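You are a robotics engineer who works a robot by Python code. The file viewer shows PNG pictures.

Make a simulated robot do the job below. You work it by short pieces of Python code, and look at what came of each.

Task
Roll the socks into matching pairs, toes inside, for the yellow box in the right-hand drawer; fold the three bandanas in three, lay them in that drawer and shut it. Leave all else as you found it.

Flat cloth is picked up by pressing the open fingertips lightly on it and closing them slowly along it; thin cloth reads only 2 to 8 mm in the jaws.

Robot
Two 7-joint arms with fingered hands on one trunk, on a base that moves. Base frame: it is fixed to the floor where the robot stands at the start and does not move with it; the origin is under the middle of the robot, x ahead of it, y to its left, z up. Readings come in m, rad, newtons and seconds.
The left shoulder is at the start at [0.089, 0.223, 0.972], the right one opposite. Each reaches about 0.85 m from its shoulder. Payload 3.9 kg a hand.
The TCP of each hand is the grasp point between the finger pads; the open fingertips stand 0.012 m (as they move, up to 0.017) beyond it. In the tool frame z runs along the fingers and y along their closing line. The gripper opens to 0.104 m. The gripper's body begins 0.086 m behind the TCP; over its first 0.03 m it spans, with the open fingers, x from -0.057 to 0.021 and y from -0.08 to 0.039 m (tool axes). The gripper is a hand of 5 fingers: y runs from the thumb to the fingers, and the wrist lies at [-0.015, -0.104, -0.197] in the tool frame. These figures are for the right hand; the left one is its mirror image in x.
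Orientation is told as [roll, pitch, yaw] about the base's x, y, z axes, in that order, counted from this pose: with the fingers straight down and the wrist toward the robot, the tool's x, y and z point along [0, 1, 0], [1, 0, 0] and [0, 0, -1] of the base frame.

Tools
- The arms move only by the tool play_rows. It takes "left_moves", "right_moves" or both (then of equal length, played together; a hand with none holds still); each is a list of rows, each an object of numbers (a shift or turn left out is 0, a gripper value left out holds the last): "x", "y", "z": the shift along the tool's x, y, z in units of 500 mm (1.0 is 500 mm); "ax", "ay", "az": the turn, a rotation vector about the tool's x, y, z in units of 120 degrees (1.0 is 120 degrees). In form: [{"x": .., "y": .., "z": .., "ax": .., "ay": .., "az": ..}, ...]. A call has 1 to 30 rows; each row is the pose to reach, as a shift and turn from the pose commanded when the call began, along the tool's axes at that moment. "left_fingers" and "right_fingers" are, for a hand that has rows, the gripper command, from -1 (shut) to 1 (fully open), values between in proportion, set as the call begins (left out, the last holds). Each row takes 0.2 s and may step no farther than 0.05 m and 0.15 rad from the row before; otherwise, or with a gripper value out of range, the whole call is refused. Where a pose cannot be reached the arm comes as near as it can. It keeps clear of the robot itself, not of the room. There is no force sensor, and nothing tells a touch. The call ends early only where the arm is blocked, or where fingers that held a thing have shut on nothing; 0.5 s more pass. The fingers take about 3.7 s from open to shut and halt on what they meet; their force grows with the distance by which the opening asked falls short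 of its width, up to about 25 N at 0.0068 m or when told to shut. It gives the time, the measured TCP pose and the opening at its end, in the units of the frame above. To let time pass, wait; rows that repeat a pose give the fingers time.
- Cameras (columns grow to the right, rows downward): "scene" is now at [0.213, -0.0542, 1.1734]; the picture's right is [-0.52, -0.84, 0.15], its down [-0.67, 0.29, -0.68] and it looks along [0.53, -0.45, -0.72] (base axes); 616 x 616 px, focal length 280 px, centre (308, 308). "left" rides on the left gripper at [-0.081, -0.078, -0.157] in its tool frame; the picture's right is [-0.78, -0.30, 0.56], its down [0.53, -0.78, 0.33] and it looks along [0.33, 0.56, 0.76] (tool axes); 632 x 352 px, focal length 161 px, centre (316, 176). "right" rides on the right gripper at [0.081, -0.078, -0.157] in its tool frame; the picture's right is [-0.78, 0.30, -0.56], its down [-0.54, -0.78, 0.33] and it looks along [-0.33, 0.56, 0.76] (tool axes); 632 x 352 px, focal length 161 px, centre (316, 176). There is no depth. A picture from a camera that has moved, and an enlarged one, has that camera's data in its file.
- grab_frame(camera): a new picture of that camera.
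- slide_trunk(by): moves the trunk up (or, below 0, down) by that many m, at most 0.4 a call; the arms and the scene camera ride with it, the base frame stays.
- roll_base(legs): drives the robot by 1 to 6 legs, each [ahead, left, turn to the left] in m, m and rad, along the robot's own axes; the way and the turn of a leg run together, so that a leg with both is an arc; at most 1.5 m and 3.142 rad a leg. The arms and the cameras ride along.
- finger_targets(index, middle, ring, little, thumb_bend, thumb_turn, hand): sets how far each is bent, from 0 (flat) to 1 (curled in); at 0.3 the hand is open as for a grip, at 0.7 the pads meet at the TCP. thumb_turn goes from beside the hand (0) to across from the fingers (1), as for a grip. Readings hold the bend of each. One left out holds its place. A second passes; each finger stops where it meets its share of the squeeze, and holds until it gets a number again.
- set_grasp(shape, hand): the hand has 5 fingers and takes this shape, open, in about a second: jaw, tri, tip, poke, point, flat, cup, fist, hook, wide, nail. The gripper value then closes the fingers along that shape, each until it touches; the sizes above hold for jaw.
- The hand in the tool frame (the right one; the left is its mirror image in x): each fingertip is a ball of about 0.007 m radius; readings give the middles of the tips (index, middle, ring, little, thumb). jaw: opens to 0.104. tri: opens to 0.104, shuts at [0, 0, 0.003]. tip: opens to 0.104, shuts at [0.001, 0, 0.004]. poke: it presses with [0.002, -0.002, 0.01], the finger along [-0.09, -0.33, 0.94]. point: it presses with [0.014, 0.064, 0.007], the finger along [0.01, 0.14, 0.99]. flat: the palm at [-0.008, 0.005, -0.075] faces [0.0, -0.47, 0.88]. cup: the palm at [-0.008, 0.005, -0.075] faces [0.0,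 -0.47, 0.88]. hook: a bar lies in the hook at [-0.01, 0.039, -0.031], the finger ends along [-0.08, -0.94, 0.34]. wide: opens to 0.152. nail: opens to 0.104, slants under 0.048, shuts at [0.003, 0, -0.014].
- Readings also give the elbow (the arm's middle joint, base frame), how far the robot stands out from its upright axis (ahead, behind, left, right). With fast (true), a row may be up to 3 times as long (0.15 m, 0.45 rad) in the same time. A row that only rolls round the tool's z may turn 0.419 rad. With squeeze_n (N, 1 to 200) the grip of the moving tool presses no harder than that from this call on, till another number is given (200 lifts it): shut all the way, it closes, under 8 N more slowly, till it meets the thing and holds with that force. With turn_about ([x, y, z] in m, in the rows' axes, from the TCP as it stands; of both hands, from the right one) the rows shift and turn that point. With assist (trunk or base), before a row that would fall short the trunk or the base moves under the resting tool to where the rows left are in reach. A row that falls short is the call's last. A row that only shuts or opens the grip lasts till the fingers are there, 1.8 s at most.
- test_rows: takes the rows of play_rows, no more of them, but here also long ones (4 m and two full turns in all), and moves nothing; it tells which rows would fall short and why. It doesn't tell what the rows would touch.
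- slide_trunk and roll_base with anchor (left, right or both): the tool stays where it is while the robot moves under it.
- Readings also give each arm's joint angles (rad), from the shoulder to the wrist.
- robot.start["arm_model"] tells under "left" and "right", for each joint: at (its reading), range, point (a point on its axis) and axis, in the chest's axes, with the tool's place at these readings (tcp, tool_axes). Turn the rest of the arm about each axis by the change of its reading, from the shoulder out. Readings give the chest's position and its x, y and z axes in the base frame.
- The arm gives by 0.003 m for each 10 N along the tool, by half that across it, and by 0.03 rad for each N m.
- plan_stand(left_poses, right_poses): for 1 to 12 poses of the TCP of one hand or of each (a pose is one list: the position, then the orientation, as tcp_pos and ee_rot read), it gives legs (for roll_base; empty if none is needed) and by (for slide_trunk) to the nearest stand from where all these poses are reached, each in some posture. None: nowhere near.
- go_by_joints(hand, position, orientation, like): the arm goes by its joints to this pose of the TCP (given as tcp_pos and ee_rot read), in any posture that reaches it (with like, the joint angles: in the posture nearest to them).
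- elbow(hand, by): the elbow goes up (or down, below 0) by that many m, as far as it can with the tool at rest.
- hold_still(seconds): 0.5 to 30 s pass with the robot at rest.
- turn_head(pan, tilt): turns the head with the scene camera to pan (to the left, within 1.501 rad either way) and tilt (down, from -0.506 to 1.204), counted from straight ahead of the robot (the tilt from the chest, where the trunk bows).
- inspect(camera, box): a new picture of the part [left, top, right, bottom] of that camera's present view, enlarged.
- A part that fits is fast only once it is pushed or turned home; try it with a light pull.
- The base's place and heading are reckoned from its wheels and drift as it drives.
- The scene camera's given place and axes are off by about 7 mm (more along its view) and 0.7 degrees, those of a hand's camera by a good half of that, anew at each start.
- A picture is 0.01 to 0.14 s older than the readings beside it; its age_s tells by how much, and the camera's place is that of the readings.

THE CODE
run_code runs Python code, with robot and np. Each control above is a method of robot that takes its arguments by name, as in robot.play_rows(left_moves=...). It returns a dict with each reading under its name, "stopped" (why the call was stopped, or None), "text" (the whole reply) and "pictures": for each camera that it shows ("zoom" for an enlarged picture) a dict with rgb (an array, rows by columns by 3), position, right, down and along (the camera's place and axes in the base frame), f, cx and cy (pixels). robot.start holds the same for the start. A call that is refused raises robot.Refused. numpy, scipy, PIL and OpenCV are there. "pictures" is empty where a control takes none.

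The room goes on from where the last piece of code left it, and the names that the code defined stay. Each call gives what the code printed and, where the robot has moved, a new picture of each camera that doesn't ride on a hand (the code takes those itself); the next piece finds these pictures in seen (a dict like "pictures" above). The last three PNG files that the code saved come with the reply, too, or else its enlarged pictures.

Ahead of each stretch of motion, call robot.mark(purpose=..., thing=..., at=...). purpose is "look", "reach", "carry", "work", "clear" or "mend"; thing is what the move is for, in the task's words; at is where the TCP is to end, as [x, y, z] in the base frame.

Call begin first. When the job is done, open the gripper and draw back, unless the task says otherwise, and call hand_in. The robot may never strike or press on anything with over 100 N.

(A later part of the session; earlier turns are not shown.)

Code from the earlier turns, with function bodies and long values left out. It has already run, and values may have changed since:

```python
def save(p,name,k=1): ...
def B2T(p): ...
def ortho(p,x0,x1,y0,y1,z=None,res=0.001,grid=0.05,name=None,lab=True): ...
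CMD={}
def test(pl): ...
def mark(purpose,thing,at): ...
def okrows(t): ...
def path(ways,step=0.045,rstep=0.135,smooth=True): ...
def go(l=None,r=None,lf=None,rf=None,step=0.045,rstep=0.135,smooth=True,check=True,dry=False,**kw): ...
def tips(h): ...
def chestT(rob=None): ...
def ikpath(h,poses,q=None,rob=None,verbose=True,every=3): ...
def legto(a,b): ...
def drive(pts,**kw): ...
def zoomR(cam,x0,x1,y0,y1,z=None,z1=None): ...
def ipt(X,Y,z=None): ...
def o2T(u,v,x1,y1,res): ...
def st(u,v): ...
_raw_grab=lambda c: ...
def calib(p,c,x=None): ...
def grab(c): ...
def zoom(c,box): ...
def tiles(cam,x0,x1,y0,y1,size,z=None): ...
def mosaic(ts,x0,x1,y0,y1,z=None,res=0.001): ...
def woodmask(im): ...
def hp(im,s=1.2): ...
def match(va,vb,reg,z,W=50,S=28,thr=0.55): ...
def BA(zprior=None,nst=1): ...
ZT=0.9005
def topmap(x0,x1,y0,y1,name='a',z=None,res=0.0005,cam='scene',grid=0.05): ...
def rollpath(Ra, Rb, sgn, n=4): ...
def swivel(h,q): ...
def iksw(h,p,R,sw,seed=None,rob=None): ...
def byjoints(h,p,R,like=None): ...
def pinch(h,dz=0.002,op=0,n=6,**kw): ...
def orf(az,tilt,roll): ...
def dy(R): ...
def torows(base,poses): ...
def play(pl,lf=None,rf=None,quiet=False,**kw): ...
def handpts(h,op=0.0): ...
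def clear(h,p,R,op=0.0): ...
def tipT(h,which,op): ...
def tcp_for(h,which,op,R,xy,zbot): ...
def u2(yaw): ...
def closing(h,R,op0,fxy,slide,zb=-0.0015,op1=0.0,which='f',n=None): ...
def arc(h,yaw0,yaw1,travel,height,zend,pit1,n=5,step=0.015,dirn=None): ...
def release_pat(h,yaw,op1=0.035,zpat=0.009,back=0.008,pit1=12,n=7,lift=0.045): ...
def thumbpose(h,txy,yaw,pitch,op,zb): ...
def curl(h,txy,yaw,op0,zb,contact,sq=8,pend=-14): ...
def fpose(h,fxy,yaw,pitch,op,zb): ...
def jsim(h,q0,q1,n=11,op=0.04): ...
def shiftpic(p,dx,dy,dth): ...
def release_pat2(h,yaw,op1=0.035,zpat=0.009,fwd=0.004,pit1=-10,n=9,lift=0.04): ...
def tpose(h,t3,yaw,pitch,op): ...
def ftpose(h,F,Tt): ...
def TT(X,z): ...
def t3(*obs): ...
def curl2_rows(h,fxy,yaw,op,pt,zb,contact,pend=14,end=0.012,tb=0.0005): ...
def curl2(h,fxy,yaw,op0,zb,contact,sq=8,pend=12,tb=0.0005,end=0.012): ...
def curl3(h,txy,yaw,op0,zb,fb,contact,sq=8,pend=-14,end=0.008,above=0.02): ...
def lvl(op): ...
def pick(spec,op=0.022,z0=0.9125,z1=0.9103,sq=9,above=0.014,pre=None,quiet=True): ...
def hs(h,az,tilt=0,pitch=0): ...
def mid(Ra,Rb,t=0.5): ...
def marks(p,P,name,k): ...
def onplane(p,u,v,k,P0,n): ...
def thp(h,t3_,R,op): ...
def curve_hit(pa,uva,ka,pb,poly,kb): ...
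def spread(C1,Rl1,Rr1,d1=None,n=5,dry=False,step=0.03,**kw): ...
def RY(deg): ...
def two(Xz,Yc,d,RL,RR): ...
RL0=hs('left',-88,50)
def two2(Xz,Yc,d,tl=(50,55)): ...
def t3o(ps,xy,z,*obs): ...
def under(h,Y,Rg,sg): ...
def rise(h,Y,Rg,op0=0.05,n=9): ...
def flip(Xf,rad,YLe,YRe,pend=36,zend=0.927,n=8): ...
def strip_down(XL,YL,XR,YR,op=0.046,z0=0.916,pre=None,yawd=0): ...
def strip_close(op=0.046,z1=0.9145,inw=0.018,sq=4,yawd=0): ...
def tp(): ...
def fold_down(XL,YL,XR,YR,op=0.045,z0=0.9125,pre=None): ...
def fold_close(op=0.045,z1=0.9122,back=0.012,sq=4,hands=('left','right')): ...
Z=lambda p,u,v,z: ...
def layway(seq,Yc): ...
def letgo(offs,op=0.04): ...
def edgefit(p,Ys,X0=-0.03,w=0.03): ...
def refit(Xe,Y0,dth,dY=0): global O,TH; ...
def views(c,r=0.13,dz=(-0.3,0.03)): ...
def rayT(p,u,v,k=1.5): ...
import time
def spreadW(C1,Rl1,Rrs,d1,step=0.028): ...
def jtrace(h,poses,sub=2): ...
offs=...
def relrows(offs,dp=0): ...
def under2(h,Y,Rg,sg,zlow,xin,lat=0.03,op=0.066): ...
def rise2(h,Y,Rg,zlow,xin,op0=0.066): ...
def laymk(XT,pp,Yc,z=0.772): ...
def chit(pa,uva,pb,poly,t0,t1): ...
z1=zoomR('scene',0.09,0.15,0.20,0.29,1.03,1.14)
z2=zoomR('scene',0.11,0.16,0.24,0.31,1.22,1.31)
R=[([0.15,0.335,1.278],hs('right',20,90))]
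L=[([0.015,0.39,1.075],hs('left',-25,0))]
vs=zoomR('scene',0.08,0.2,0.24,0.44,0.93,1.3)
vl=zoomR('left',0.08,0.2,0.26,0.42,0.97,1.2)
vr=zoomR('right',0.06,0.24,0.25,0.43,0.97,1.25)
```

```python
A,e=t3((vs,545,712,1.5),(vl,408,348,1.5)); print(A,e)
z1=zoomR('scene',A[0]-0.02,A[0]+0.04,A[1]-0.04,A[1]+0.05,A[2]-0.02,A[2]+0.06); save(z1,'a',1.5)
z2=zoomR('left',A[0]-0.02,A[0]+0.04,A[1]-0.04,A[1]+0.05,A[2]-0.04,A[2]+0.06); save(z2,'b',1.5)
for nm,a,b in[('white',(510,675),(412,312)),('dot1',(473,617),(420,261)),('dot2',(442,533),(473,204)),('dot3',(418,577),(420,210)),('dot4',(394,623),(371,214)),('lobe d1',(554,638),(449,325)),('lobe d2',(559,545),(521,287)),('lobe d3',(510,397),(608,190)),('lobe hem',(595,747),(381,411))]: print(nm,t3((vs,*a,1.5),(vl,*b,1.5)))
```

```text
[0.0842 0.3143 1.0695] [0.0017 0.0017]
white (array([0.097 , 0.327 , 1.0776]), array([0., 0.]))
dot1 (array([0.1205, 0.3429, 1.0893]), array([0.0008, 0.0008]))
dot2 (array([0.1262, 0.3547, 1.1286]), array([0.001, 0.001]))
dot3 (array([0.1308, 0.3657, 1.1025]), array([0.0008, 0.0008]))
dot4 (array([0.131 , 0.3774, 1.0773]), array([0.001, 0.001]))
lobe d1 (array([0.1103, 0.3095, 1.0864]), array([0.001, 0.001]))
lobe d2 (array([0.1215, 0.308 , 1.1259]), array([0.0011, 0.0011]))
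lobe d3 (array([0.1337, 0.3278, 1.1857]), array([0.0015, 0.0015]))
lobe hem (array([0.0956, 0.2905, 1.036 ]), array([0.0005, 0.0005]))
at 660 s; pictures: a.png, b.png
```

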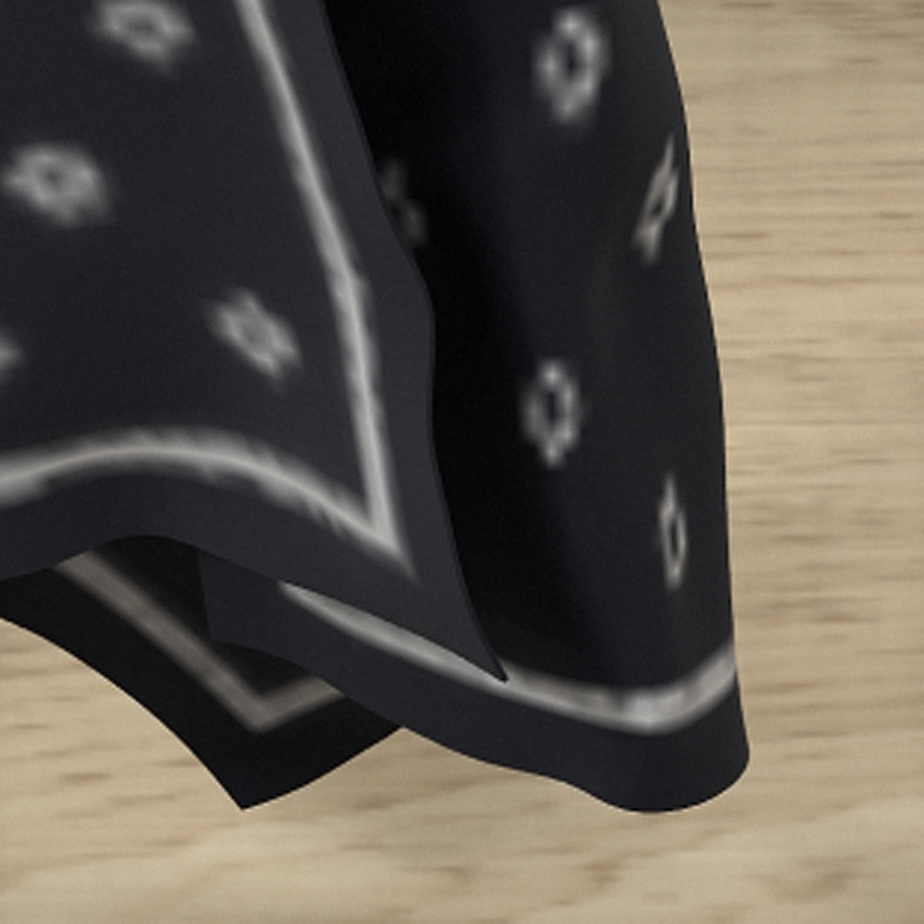

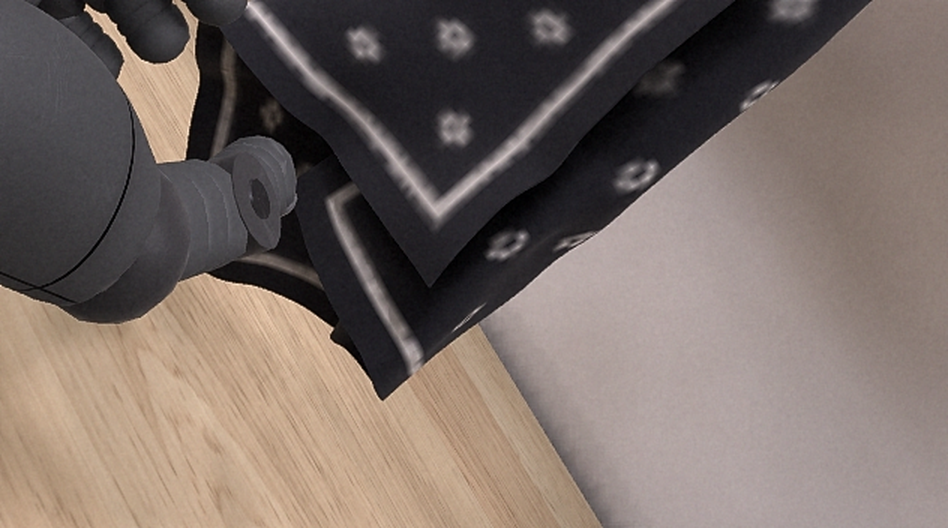

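```python
A,e=t3((z1,505,682,1.5),(z2,430,287,1.5)); print(A,e,t3((z1,395,548,1.5),(z2,437,212,1.5)),t3((z1,255,333,1.5),(z2,455,128,1.5)))
for uv in((465,590),(435,460),(430,310),(380,180)): print('Ea',chit(z1,uv,z2,[(430,287),(470,235),(540,185),(600,120),(700,25)],0.4,0.7))
for uv in((400,637),(280,580),(140,535)): print('hem',chit(z1,uv,z2,[(430,287),(380,225),(325,140),(250,65)],0.4,0.7))
print('wall',t3((z1,550,412,1.5),(z2,507,245,1.5)),t3((z1,570,62,1.5),(z2,636,175,1.5)),t3((z1,400,205,1.5),(z2,660,77,1.5)),'C',t3((z1,212,637,1.5),(z2,296,180,1.5)),t3((z1,650,715,1.5),(z2,415,360,1.5)))
for az,tl in((0,-10),(5,-10),(10,-10),(10,-20),(15,-20)):
    Rl=hs('left',az,tl); L=[([0.055,0.325,1.075],Rl),([0.10,0.338,1.085],Rl)]
    pl=path({'left':L}); Q,err,el=jtrace('left',pl['left']); print(az,tl,okrows(test(pl)),round(err,3),Q[-1].round(2),el[-1].round(2))
```

```text
[0.0834 0.315  1.0693] [0.0008 0.0008] (array([0.0967, 0.3277, 1.0777]), array([0.0015, 0.0015])) (array([0.1192, 0.3428, 1.0899]), array([0.0009, 0.0009]))
Ea (array([0.0888, 0.3187, 1.0778]), np.float64(0.2))
Ea (array([0.0937, 0.322 , 1.0929]), np.float64(0.3))
Ea (array([0.1028, 0.3224, 1.1066]), np.float64(0.4))
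Ea (array([0.1053, 0.3278, 1.1227]), np.float64(0.1))
hem (array([0.0969, 0.3258, 1.0629]), np.float64(0.1))
hem (array([0.1148, 0.3397, 1.0551]), np.float64(0.4))
hem (array([0.1292, 0.3568, 1.0493]), np.float64(0.2))
wall (array([0.1087, 0.3095, 1.0869]), array([0.0008, 0.0008])) (array([0.1218, 0.3078, 1.1261]), array([0.001, 0.001])) (array([0.0747, 0.332 , 1.1464]), array([0.0061, 0.0061])) C (array([0.1294, 0.3501, 1.0325]), array([0.0016, 0.0016])) (array([0.0964, 0.2966, 1.0502]), array([0.0002, 0.0002]))
0 -10 True 0.0 [ 0.37 -0.2  -0.94  1.55 -1.54 -1.62  2.89] [-0.25  0.48  0.95]
5 -10 True 0.0 [ 0.41 -0.24 -0.94  1.46 -1.56 -1.71  2.9 ] [-0.24  0.47  0.96]
10 -10 False 0.0 [ 0.45 -0.28 -0.93  1.37 -1.58 -1.8   2.92] [-0.23  0.45  0.97]
10 -20 False 0.042 [ 0.53 -0.23 -1.04  1.27 -1.58 -1.87  2.97] [-0.21  0.47  0.98]
15 -20 False 0.045 [ 0.56 -0.28 -1.02  1.17 -1.59 -1.95  2.97] [-0.2   0.45  0.99]
at 660 s; pictures: scene
```

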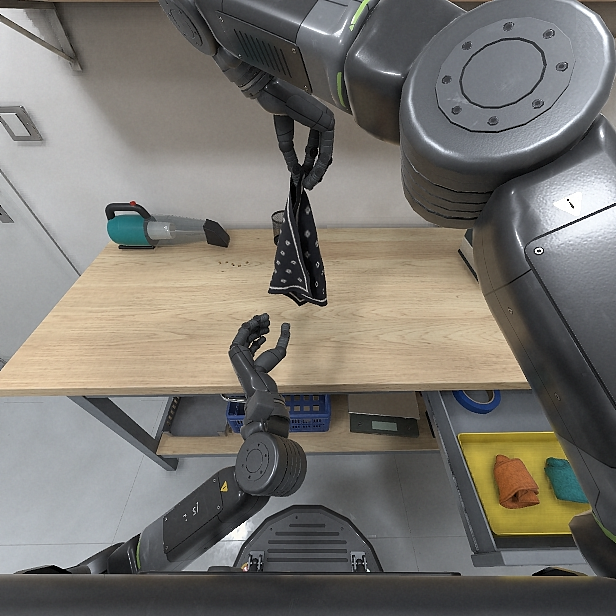

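```python
Rl=hs('left',2,-8); opl=0.0276
L=[(thp('left',[0.062,0.298,1.076],Rl,opl),Rl,0.03),(thp('left',[0.087,0.305,1.079],Rl,opl),Rl,0.012),(thp('left',[0.1115,0.3245,1.0805],Rl,opl),Rl,0.009)]
mark('reach','black bandana',L[-1][0])
go(l=L); print(B2T(np.array(tips('left'))).round(4))
time.sleep(0.5)
z1=zoomR('scene',0.07,0.14,0.28,0.39,1.05,1.12); save(z1,'a',1.5)
z2=zoomR('left',0.07,0.14,0.29,0.38,1.05,1.12); save(z2,'b',1.5)
```

```text
left T [0.1066 0.3436 1.0808] err [-1.2 -2.3  0.7] ang 0.002 open 0.0276 q [0.682, -0.047, -1.262, 1.534, -1.15, -1.997, 2.953]
t 662.8 stopped None
[[0.1088 0.3645 1.0868]
 [0.1112 0.3628 1.0702]
 [0.1091 0.3652 1.0536]
 [0.0999 0.365  1.0368]
 [0.1108 0.3227 1.081 ]]
at 663 s; pictures: scene, a.png, b.png
```

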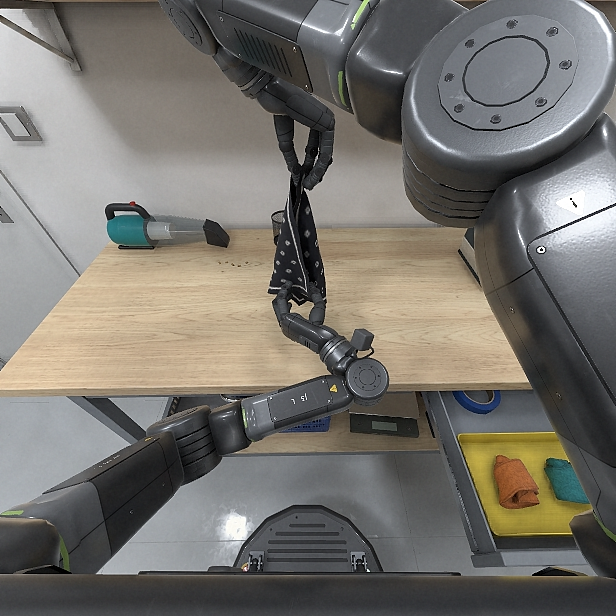

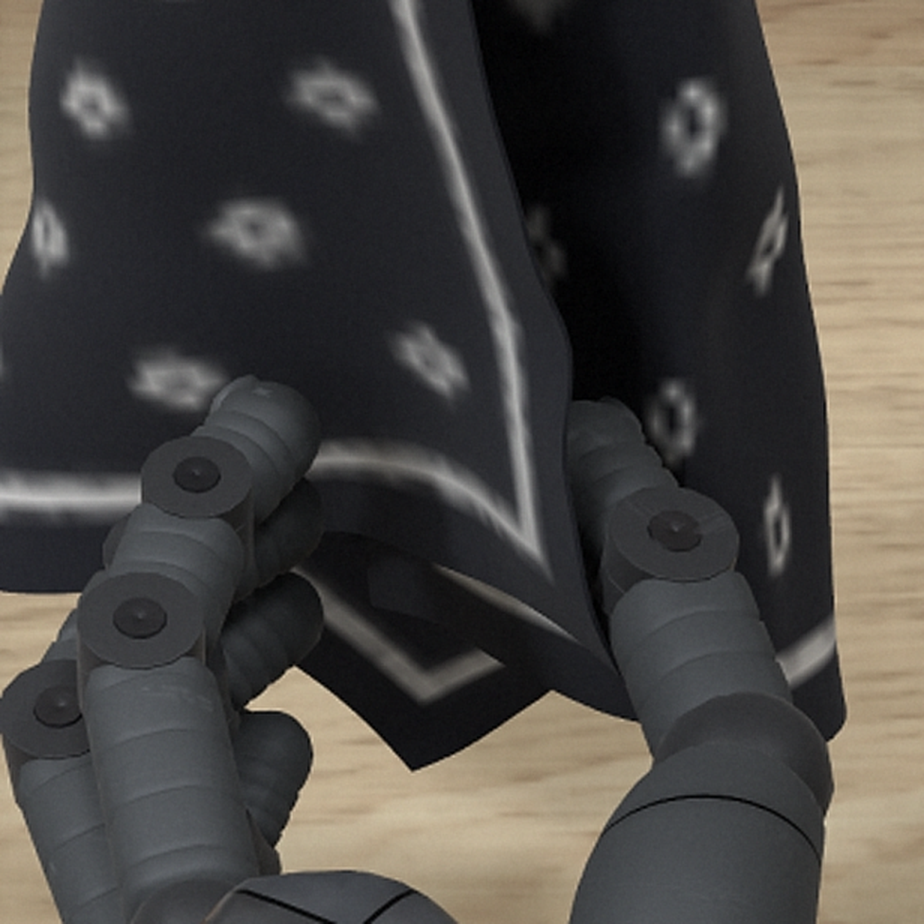

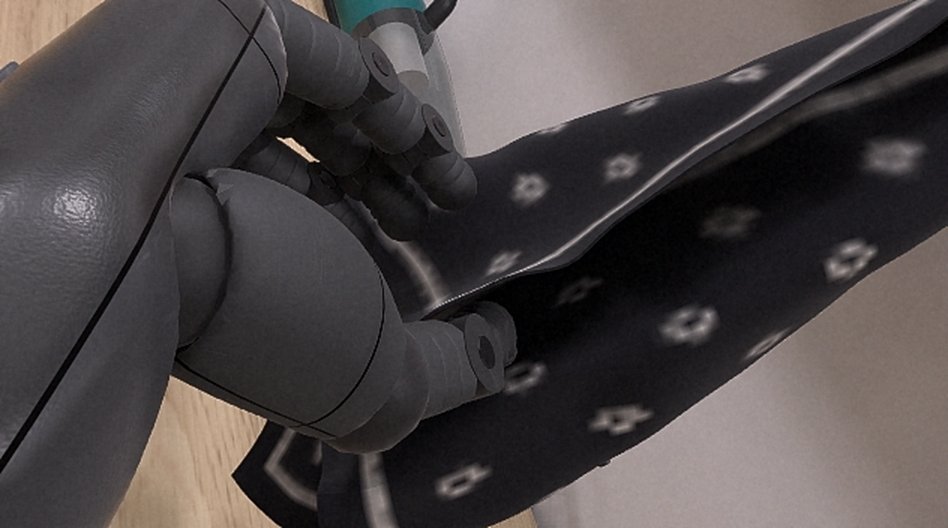

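```python
p0,R0=CMD['left']; e=np.array([-0.002,-0.003,0])
play({'left':[(p0+e*min(1,(i+1)/4),R0) for i in range(6)]},lf=0,squeeze_n=4)
z1=zoomR('scene',0.07,0.14,0.28,0.39,1.05,1.12); save(z1,'a',1.5)
z2=zoomR('left',0.07,0.14,0.29,0.38,1.05,1.12); save(z2,'b',1.5)
print(np.linalg.norm(CMD['left'][0]-CMD['right'][0]))
def spread2(C1,d1,oL,oR,vs_,step=0.028):
    """vs_: unit directions from the right pinch to the left pinch"""
    n=len(oL); pL=CMD['left'][0]; pR=CMD['right'][0]; d0=np.linalg.norm(pL-pR); C0=(pL+pR)/2; L=[];Rr=[]
    for i in range(1,n+1):
        t=i/n; v=np.array(vs_[i-1],float); v*= (d0+(d1-d0)*t-0.010*np.sin(np.pi*t))/np.linalg.norm(v); C=C0+(np.array(C1)-C0)*t
        L.append((C+v/2,hs('left',*oL[i-1]),step)); Rr.append((C-v/2,hs('right',*oR[i-1]),step))
    return L,Rr
Yc=0.345
L,R=spread2([0.12,Yc,1.19],0.212,[(-18,0),(-40,10),(-60,22),(-75,36),(-85,50)],[(35,86),(50,80),(64,74),(76,68),(85,62)],[(-0.25,0.3,-0.92),(-0.25,0.58,-0.77),(-0.18,0.82,-0.55),(-0.08,0.96,-0.28),(0,1,0)])
pl=path({'left':L,'right':R},rstep=0.11)
for h in pl: Q,err,el=jtrace(h,pl[h]); print(h,round(err,4),np.abs(np.diff(Q,axis=0)).max().round(2),Q[-1].round(2),el[-1].round(2))
go(l=L,r=R,rstep=0.11,dry=True)
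```

```text
left T [0.1047 0.3414 1.0805] err [-1.1 -1.5  0.4] ang 0.002 open 0.0 q [0.679, -0.054, -1.264, 1.531, -1.154, -2.0, 2.951]
t 666.1 stopped None
0.20295033659437936
left 0.0 0.21 [ 1.25  0.86 -0.86  1.96  1.2  -1.23  1.33] [-0.15  0.8   1.19]
right 0.0 0.16 [ 2.01  0.8  -1.76  1.9   1.4  -0.95  1.46] [-0.16 -0.11  1.34]
17 rows: ['every row is in reach']
at 666 s; pictures: scene, a.png, b.png
```

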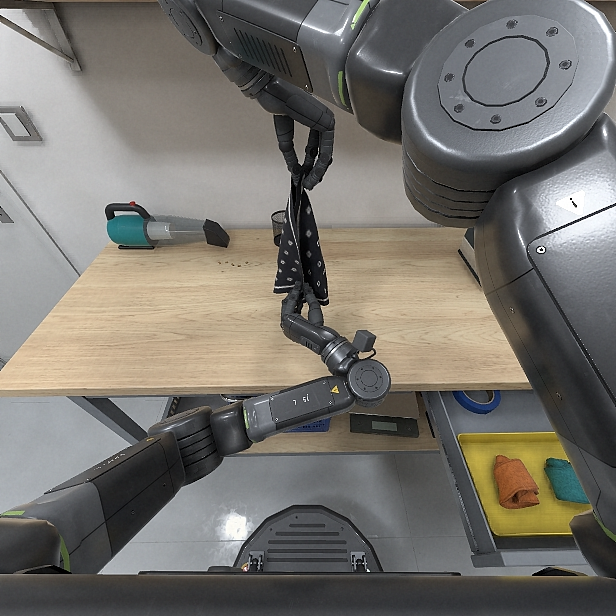

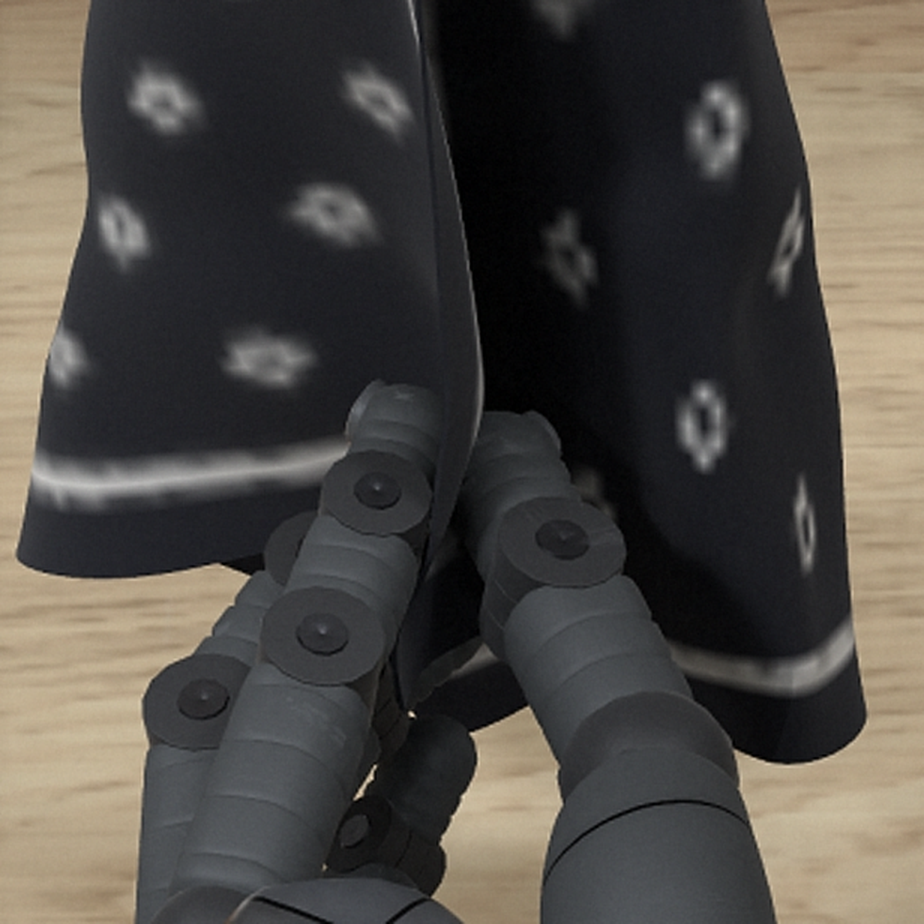

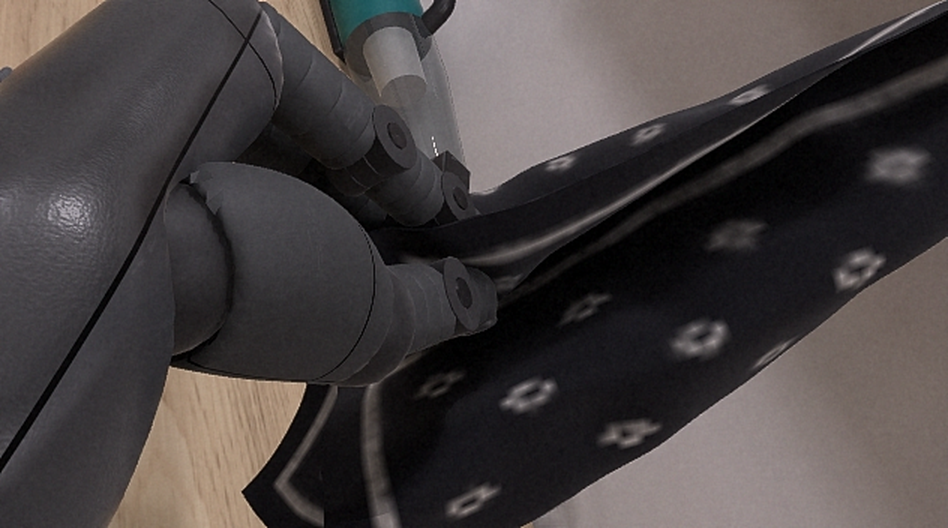

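```python
L,R=spread2([0.12,Yc,1.19],0.212,[(-18,0),(-40,10),(-60,22),(-75,36),(-85,50)],[(35,87),(50,82),(64,77),(76,72),(85,68)],[(-0.25,0.3,-0.92),(-0.25,0.58,-0.77),(-0.18,0.82,-0.55),(-0.08,0.96,-0.28),(0,1,0)])
mark('work','black bandana',L[-1][0])
go(l=L,r=R,rstep=0.11)
time.sleep(1.0)
z1=zoomR('scene',0.08,0.16,0.18,0.52,0.92,1.23); save(z1,'a',1.5)
z2=grab('right'); save(z2,'b',1.5)
z3=grab('left'); save(z3,'c',1.5)
```

```text
left T [0.1188 0.4487 1.1906] err [-1.2 -2.3  0.6] ang 0.003 open 0.0 q [1.325, 0.897, -0.955, 1.967, 1.227, -1.173, 1.356]
right T [0.1193 0.2371 1.1896] err [-0.7 -1.9 -0.4] ang 0.004 open 0.0 q [1.915, 0.759, -1.607, 1.874, 1.346, -1.15, 1.415]
t 670.1 stopped None
at 672 s; pictures: scene, a.png, b.png, c.png
```

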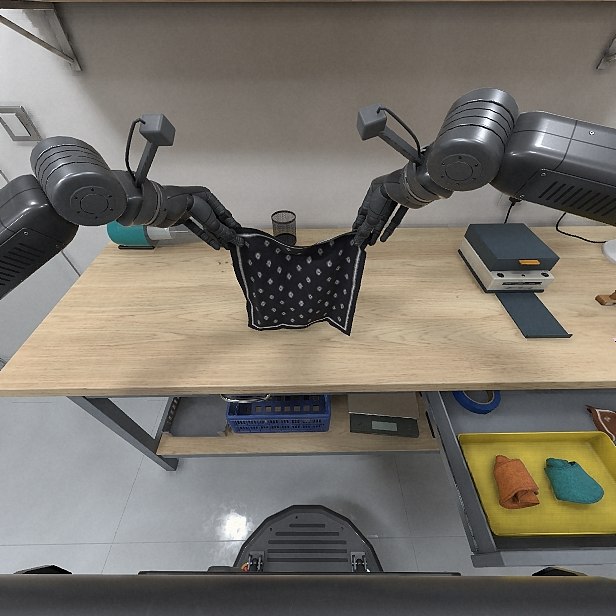

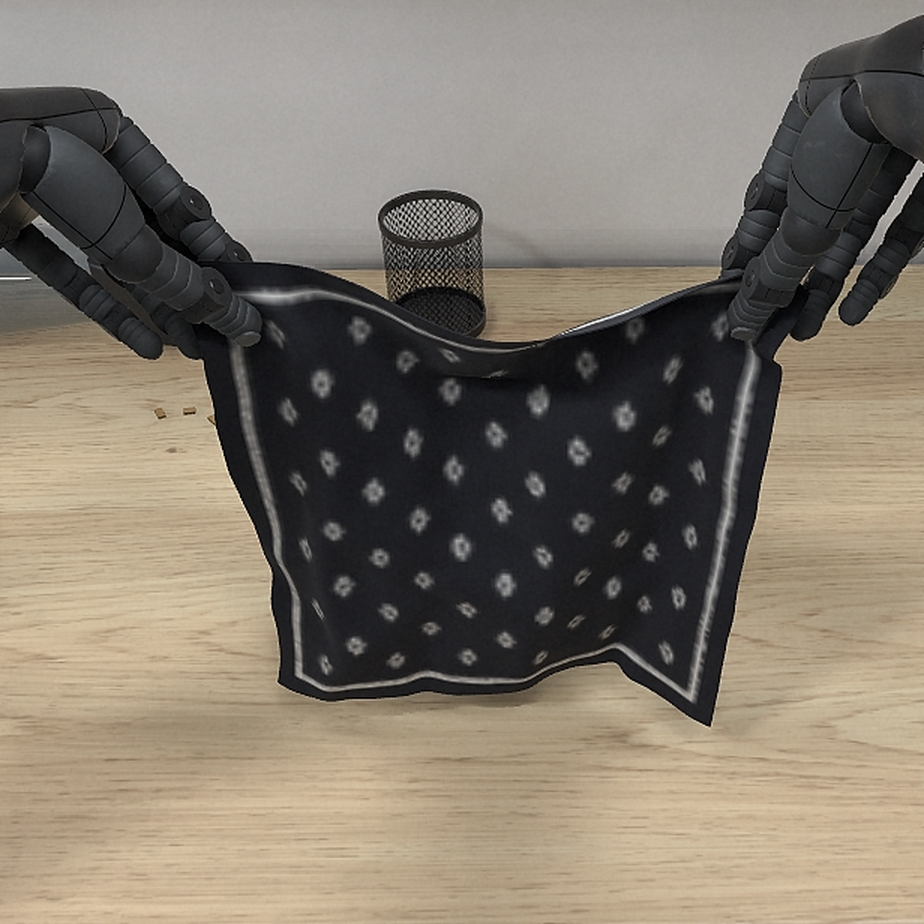

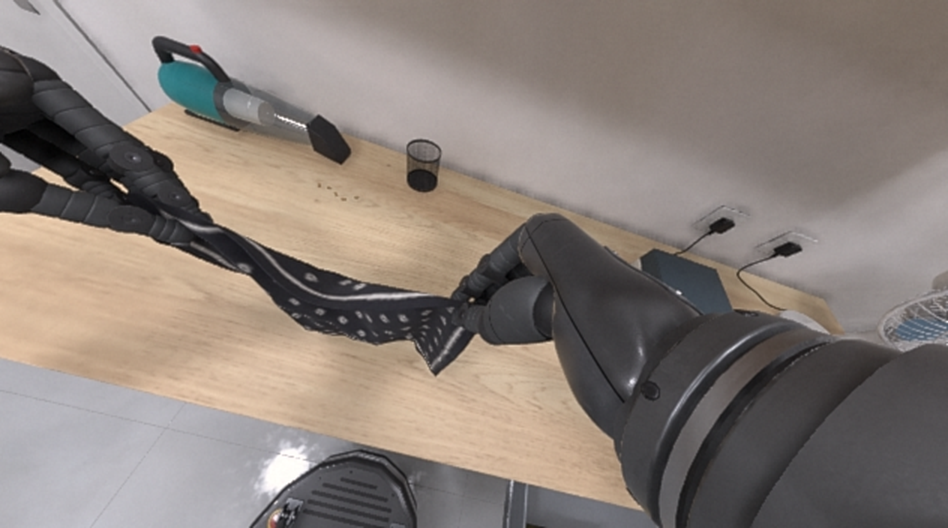

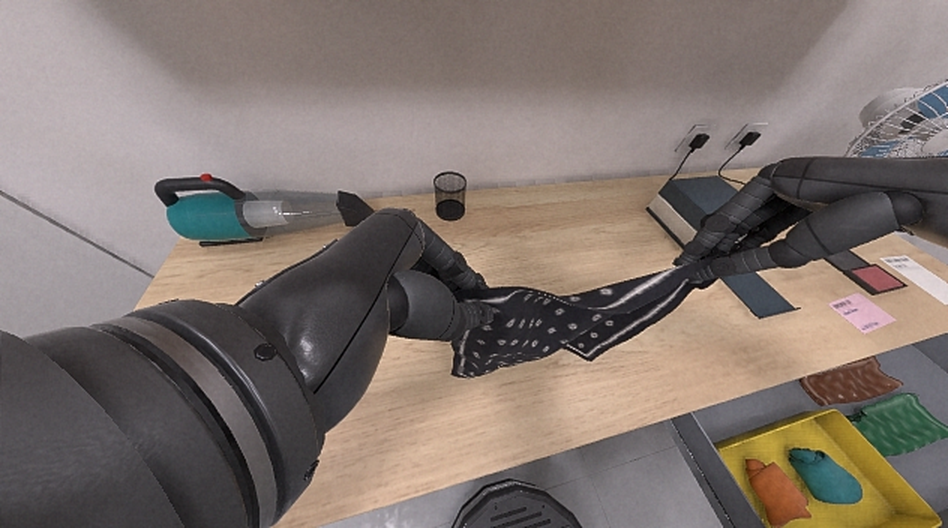

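```python
dW=0.224; RRk=hs('right',88,64)
seqD=[(0.05,1.185,3),(-0.02,1.175,9),(-0.05,1.155,14),(-0.05,1.09,15),(-0.015,1.078,14),(0.05,1.068,12),(0.12,1.035,13),(0.165,0.988,15)]
L,R=two(seqD,Yc,dW,RL0,RRk)
mark('work','black bandana',L[-1][0])
if go(l=L,r=R,step=0.022,dry=True):
    go(l=L,r=R,step=0.022)
    z1=zoomR('scene',-0.03,0.2,0.17,0.53,0.85,1.0); save(z1,'a',1.5)
    ortho(z1,-0.06,0.22,0.17,0.53,z=ZT,res=0.0005,name='b',grid=0.02)
    z3=grab('left'); save(z3,'c',1.5)
```

```text
23 rows: ['every row is in reach']
left T [0.1644 0.4553 0.9881] err [-0.6 -1.7  0.1] ang 0.004 open 0.0 q [1.066, 0.773, -1.1, 1.573, 1.312, -0.949, 1.04]
right T [0.1648 0.2314 0.9878] err [-0.2 -1.6 -0.2] ang 0.003 open 0.0 q [1.55, 0.656, -1.733, 1.517, 1.445, -0.852, 1.136]
t 677.4 stopped None
at 678 s; pictures: scene, a.png, b.png, c.png
```

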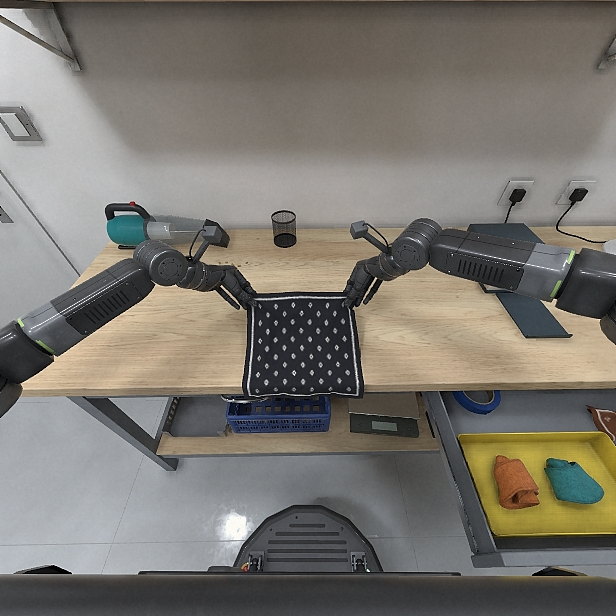

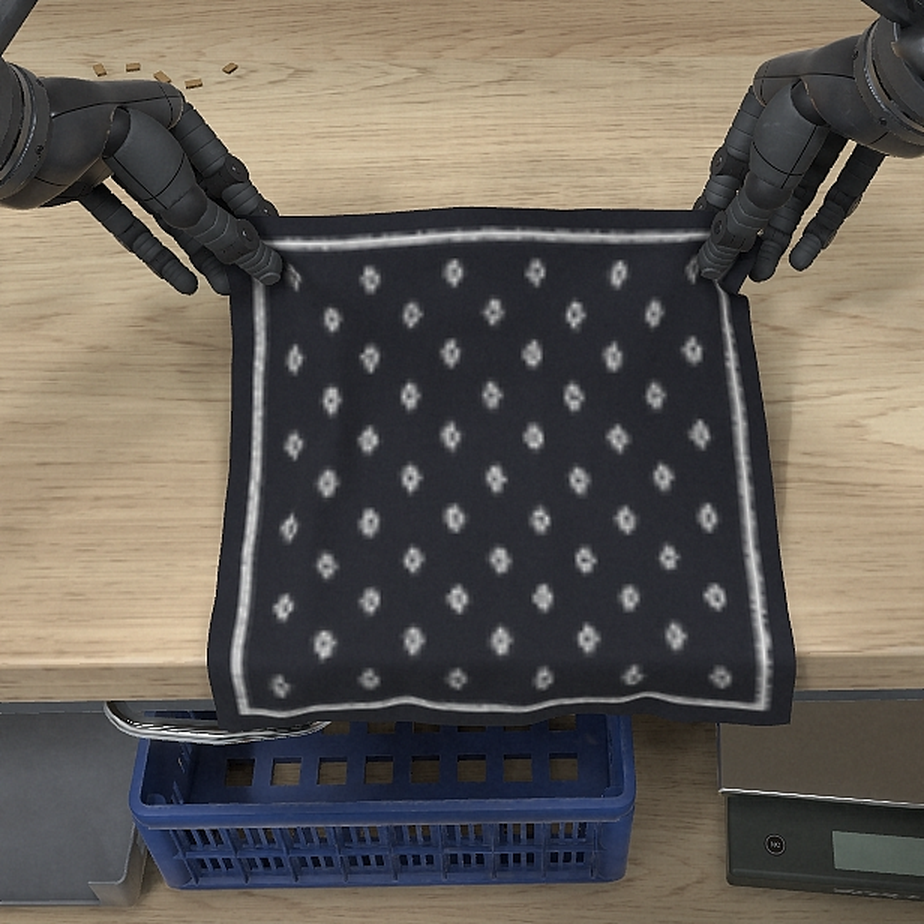

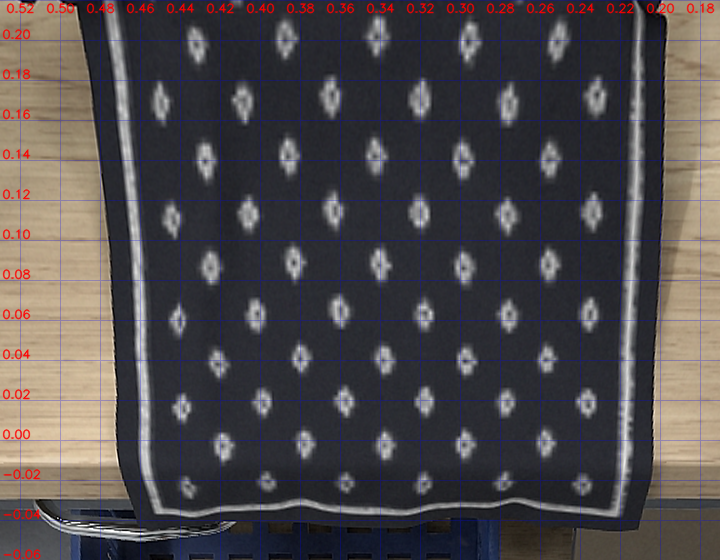

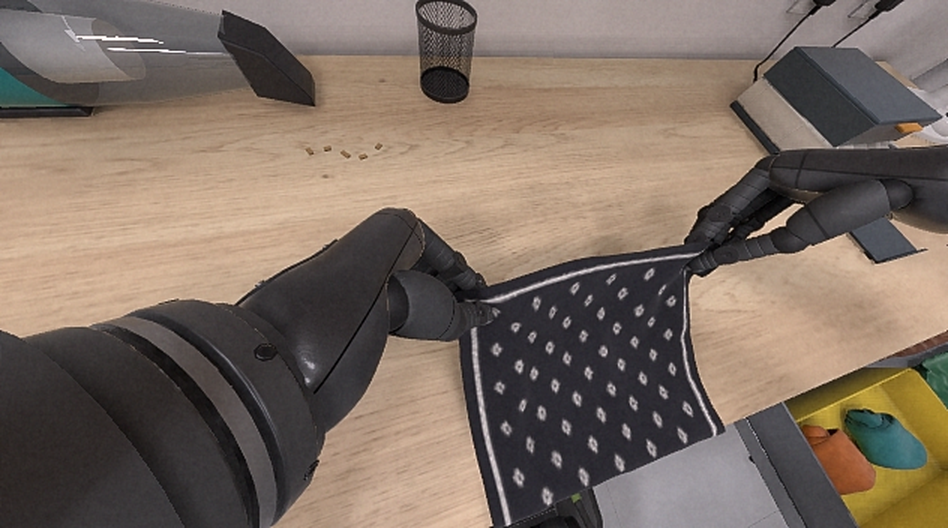

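```python
sq=[(0.160,0.980,0,0.1),(0.137,0.973,-18,0.4),(0.106,0.957,-32,0.8),(0.087,0.940,-40,1),(0.080,0.930,-42,1)]
L,R=two2(sq,Yc,dW,tl=(50,64))
for i in range(5):
    dy=np.array([0,-0.005*min(1,(i+1)/3),0]); L[i]=(L[i][0]+dy,L[i][1]); R[i]=(R[i][0]+dy,R[i][1])
pl=path({'left':L,'right':R},step=0.015,rstep=0.12)
for h in pl: Q,err,el=jtrace(h,pl[h]); print(h,round(err,4),np.abs(np.diff(Q,axis=0)).max().round(2),Q[-1].round(2),el[-1].round(2))
go(l=L,r=R,step=0.015,rstep=0.12,dry=True)
```

```text
left 0.0 0.25 [ 0.14  0.73 -0.75  2.05 -0.68 -0.59  1.65] [-0.32  0.77  1.  ]
right 0.0 0.26 [ 0.72  0.88 -1.49  2.03 -0.8  -0.89  2.14] [-0.23 -0.13  1.08]
10 rows: ['every row is in reach']
at 678 s; pictures: scene
```

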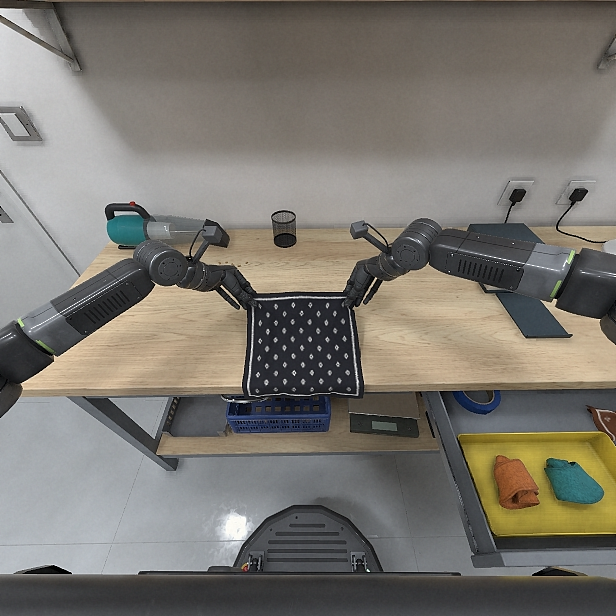

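```python
mark('work','black bandana',L[-1][0])
go(l=L,r=R,step=0.015,rstep=0.12)
z1=zoomR('scene',-0.03,0.2,0.17,0.53,0.85,0.95); save(z1,'a',1.5)
z2=zoomR('right',0.0,0.16,0.19,0.5,0.9,0.94); save(z2,'b',1.5)
z3=zoomR('left',0.0,0.16,0.2,0.51,0.9,0.94); save(z3,'c',1.5)
```

```text
left T [0.079  0.4502 0.9306] err [-1.  -1.8  0.6] ang 0.005 open 0.0 q [0.148, 0.735, -0.766, 2.053, -0.682, -0.599, 1.667]
right T [0.0796 0.2268 0.9304] err [-0.4 -1.2  0.4] ang 0.006 open 0.0 q [0.813, 0.881, -1.593, 2.03, -0.796, -0.935, 2.187]
t 681.3 stopped None
at 682 s; pictures: scene, a.png, b.png, c.png
```

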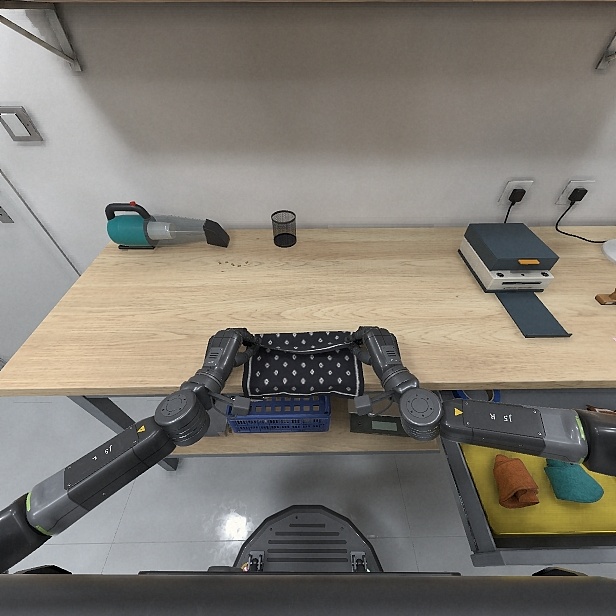

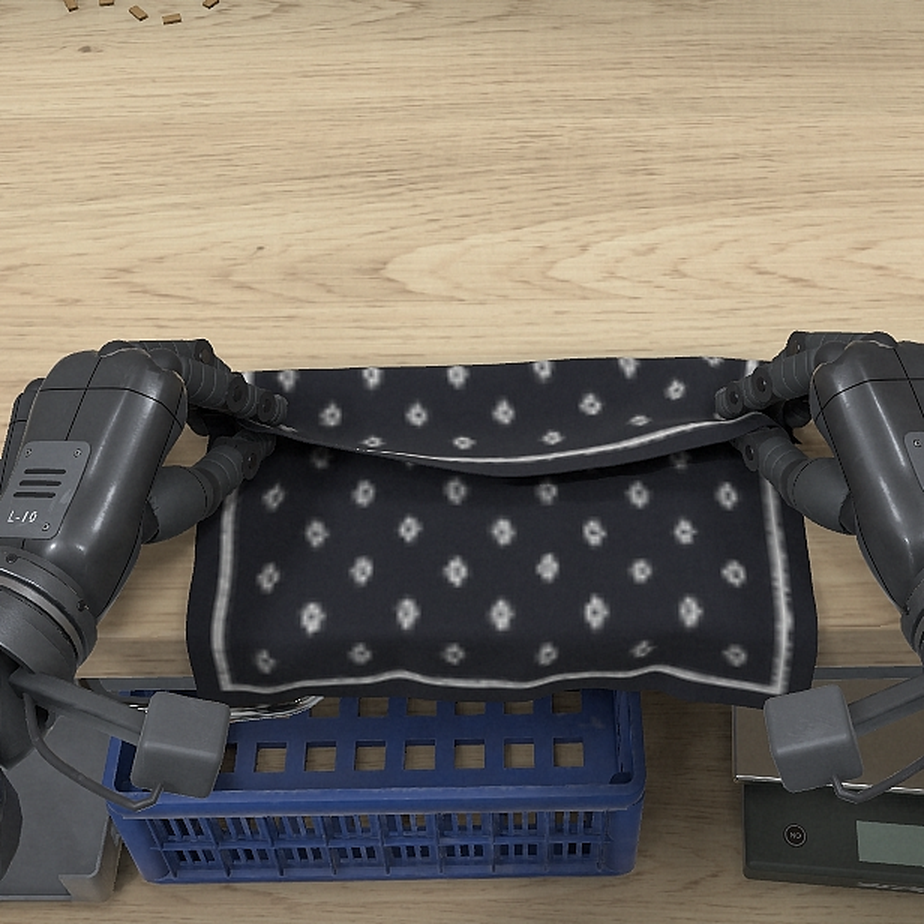

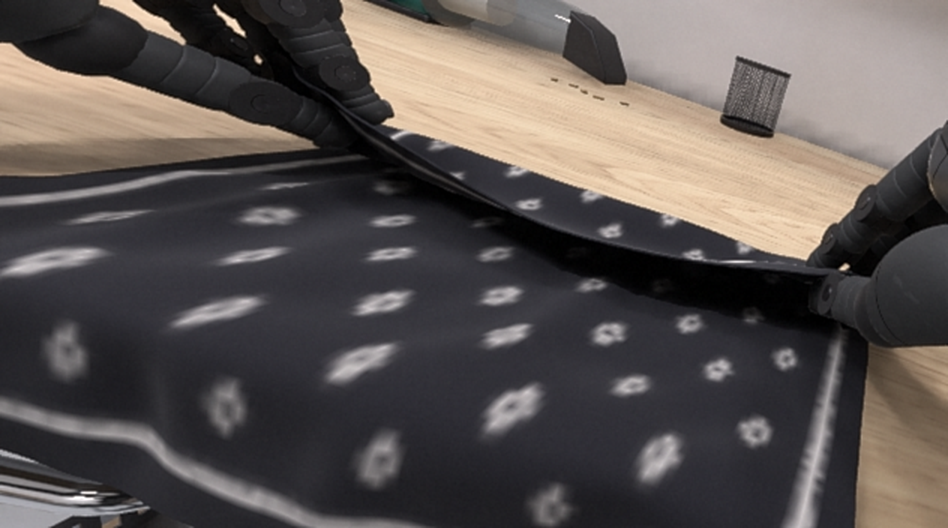

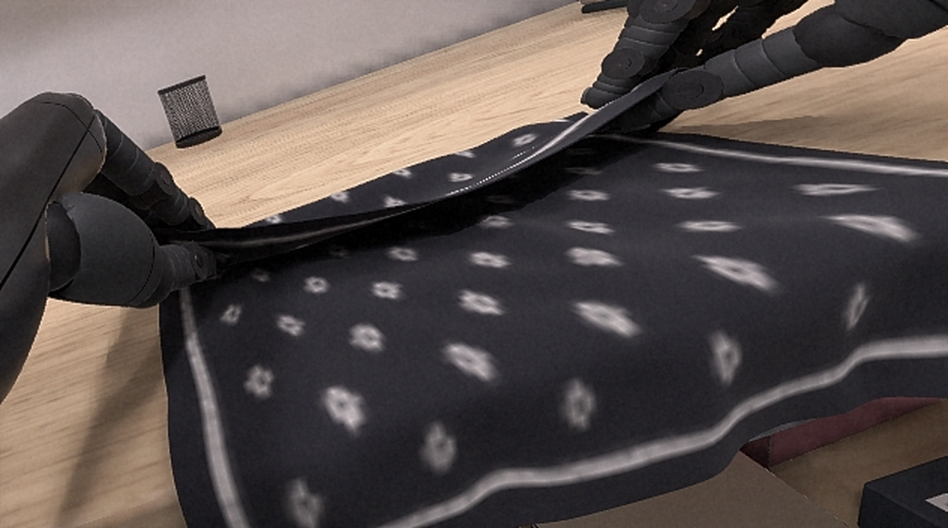

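```python
pl=relrows(offs); mark('clear','black bandana',pl['left'][-1][0])
play(pl,lf=0.024,rf=0.024)
z1=zoomR('scene',-0.03,0.2,0.17,0.53,0.85,0.95); save(z1,'a',1.5)
z2=zoomR('right',-0.04,0.03,0.18,0.28,0.84,0.91); save(z2,'b',1.5)
z3=zoomR('left',-0.04,0.03,0.40,0.49,0.84,0.91); save(z3,'c',1.5)
```

```text
left T [0.0382 0.5101 0.9605] err [-1.8 -1.9  0.5] ang 0.003 open 0.0236 q [-0.042, 0.976, -0.607, 2.229, -0.71, -0.571, 1.815]
right T [0.0387 0.1667 0.9601] err [-1.3 -1.3  0.1] ang 0.006 open 0.0238 q [0.798, 1.138, -1.6, 2.21, -0.867, -0.89, 2.265]
t 684.0 stopped None
at 684 s; pictures: scene, a.png, b.png, c.png
```

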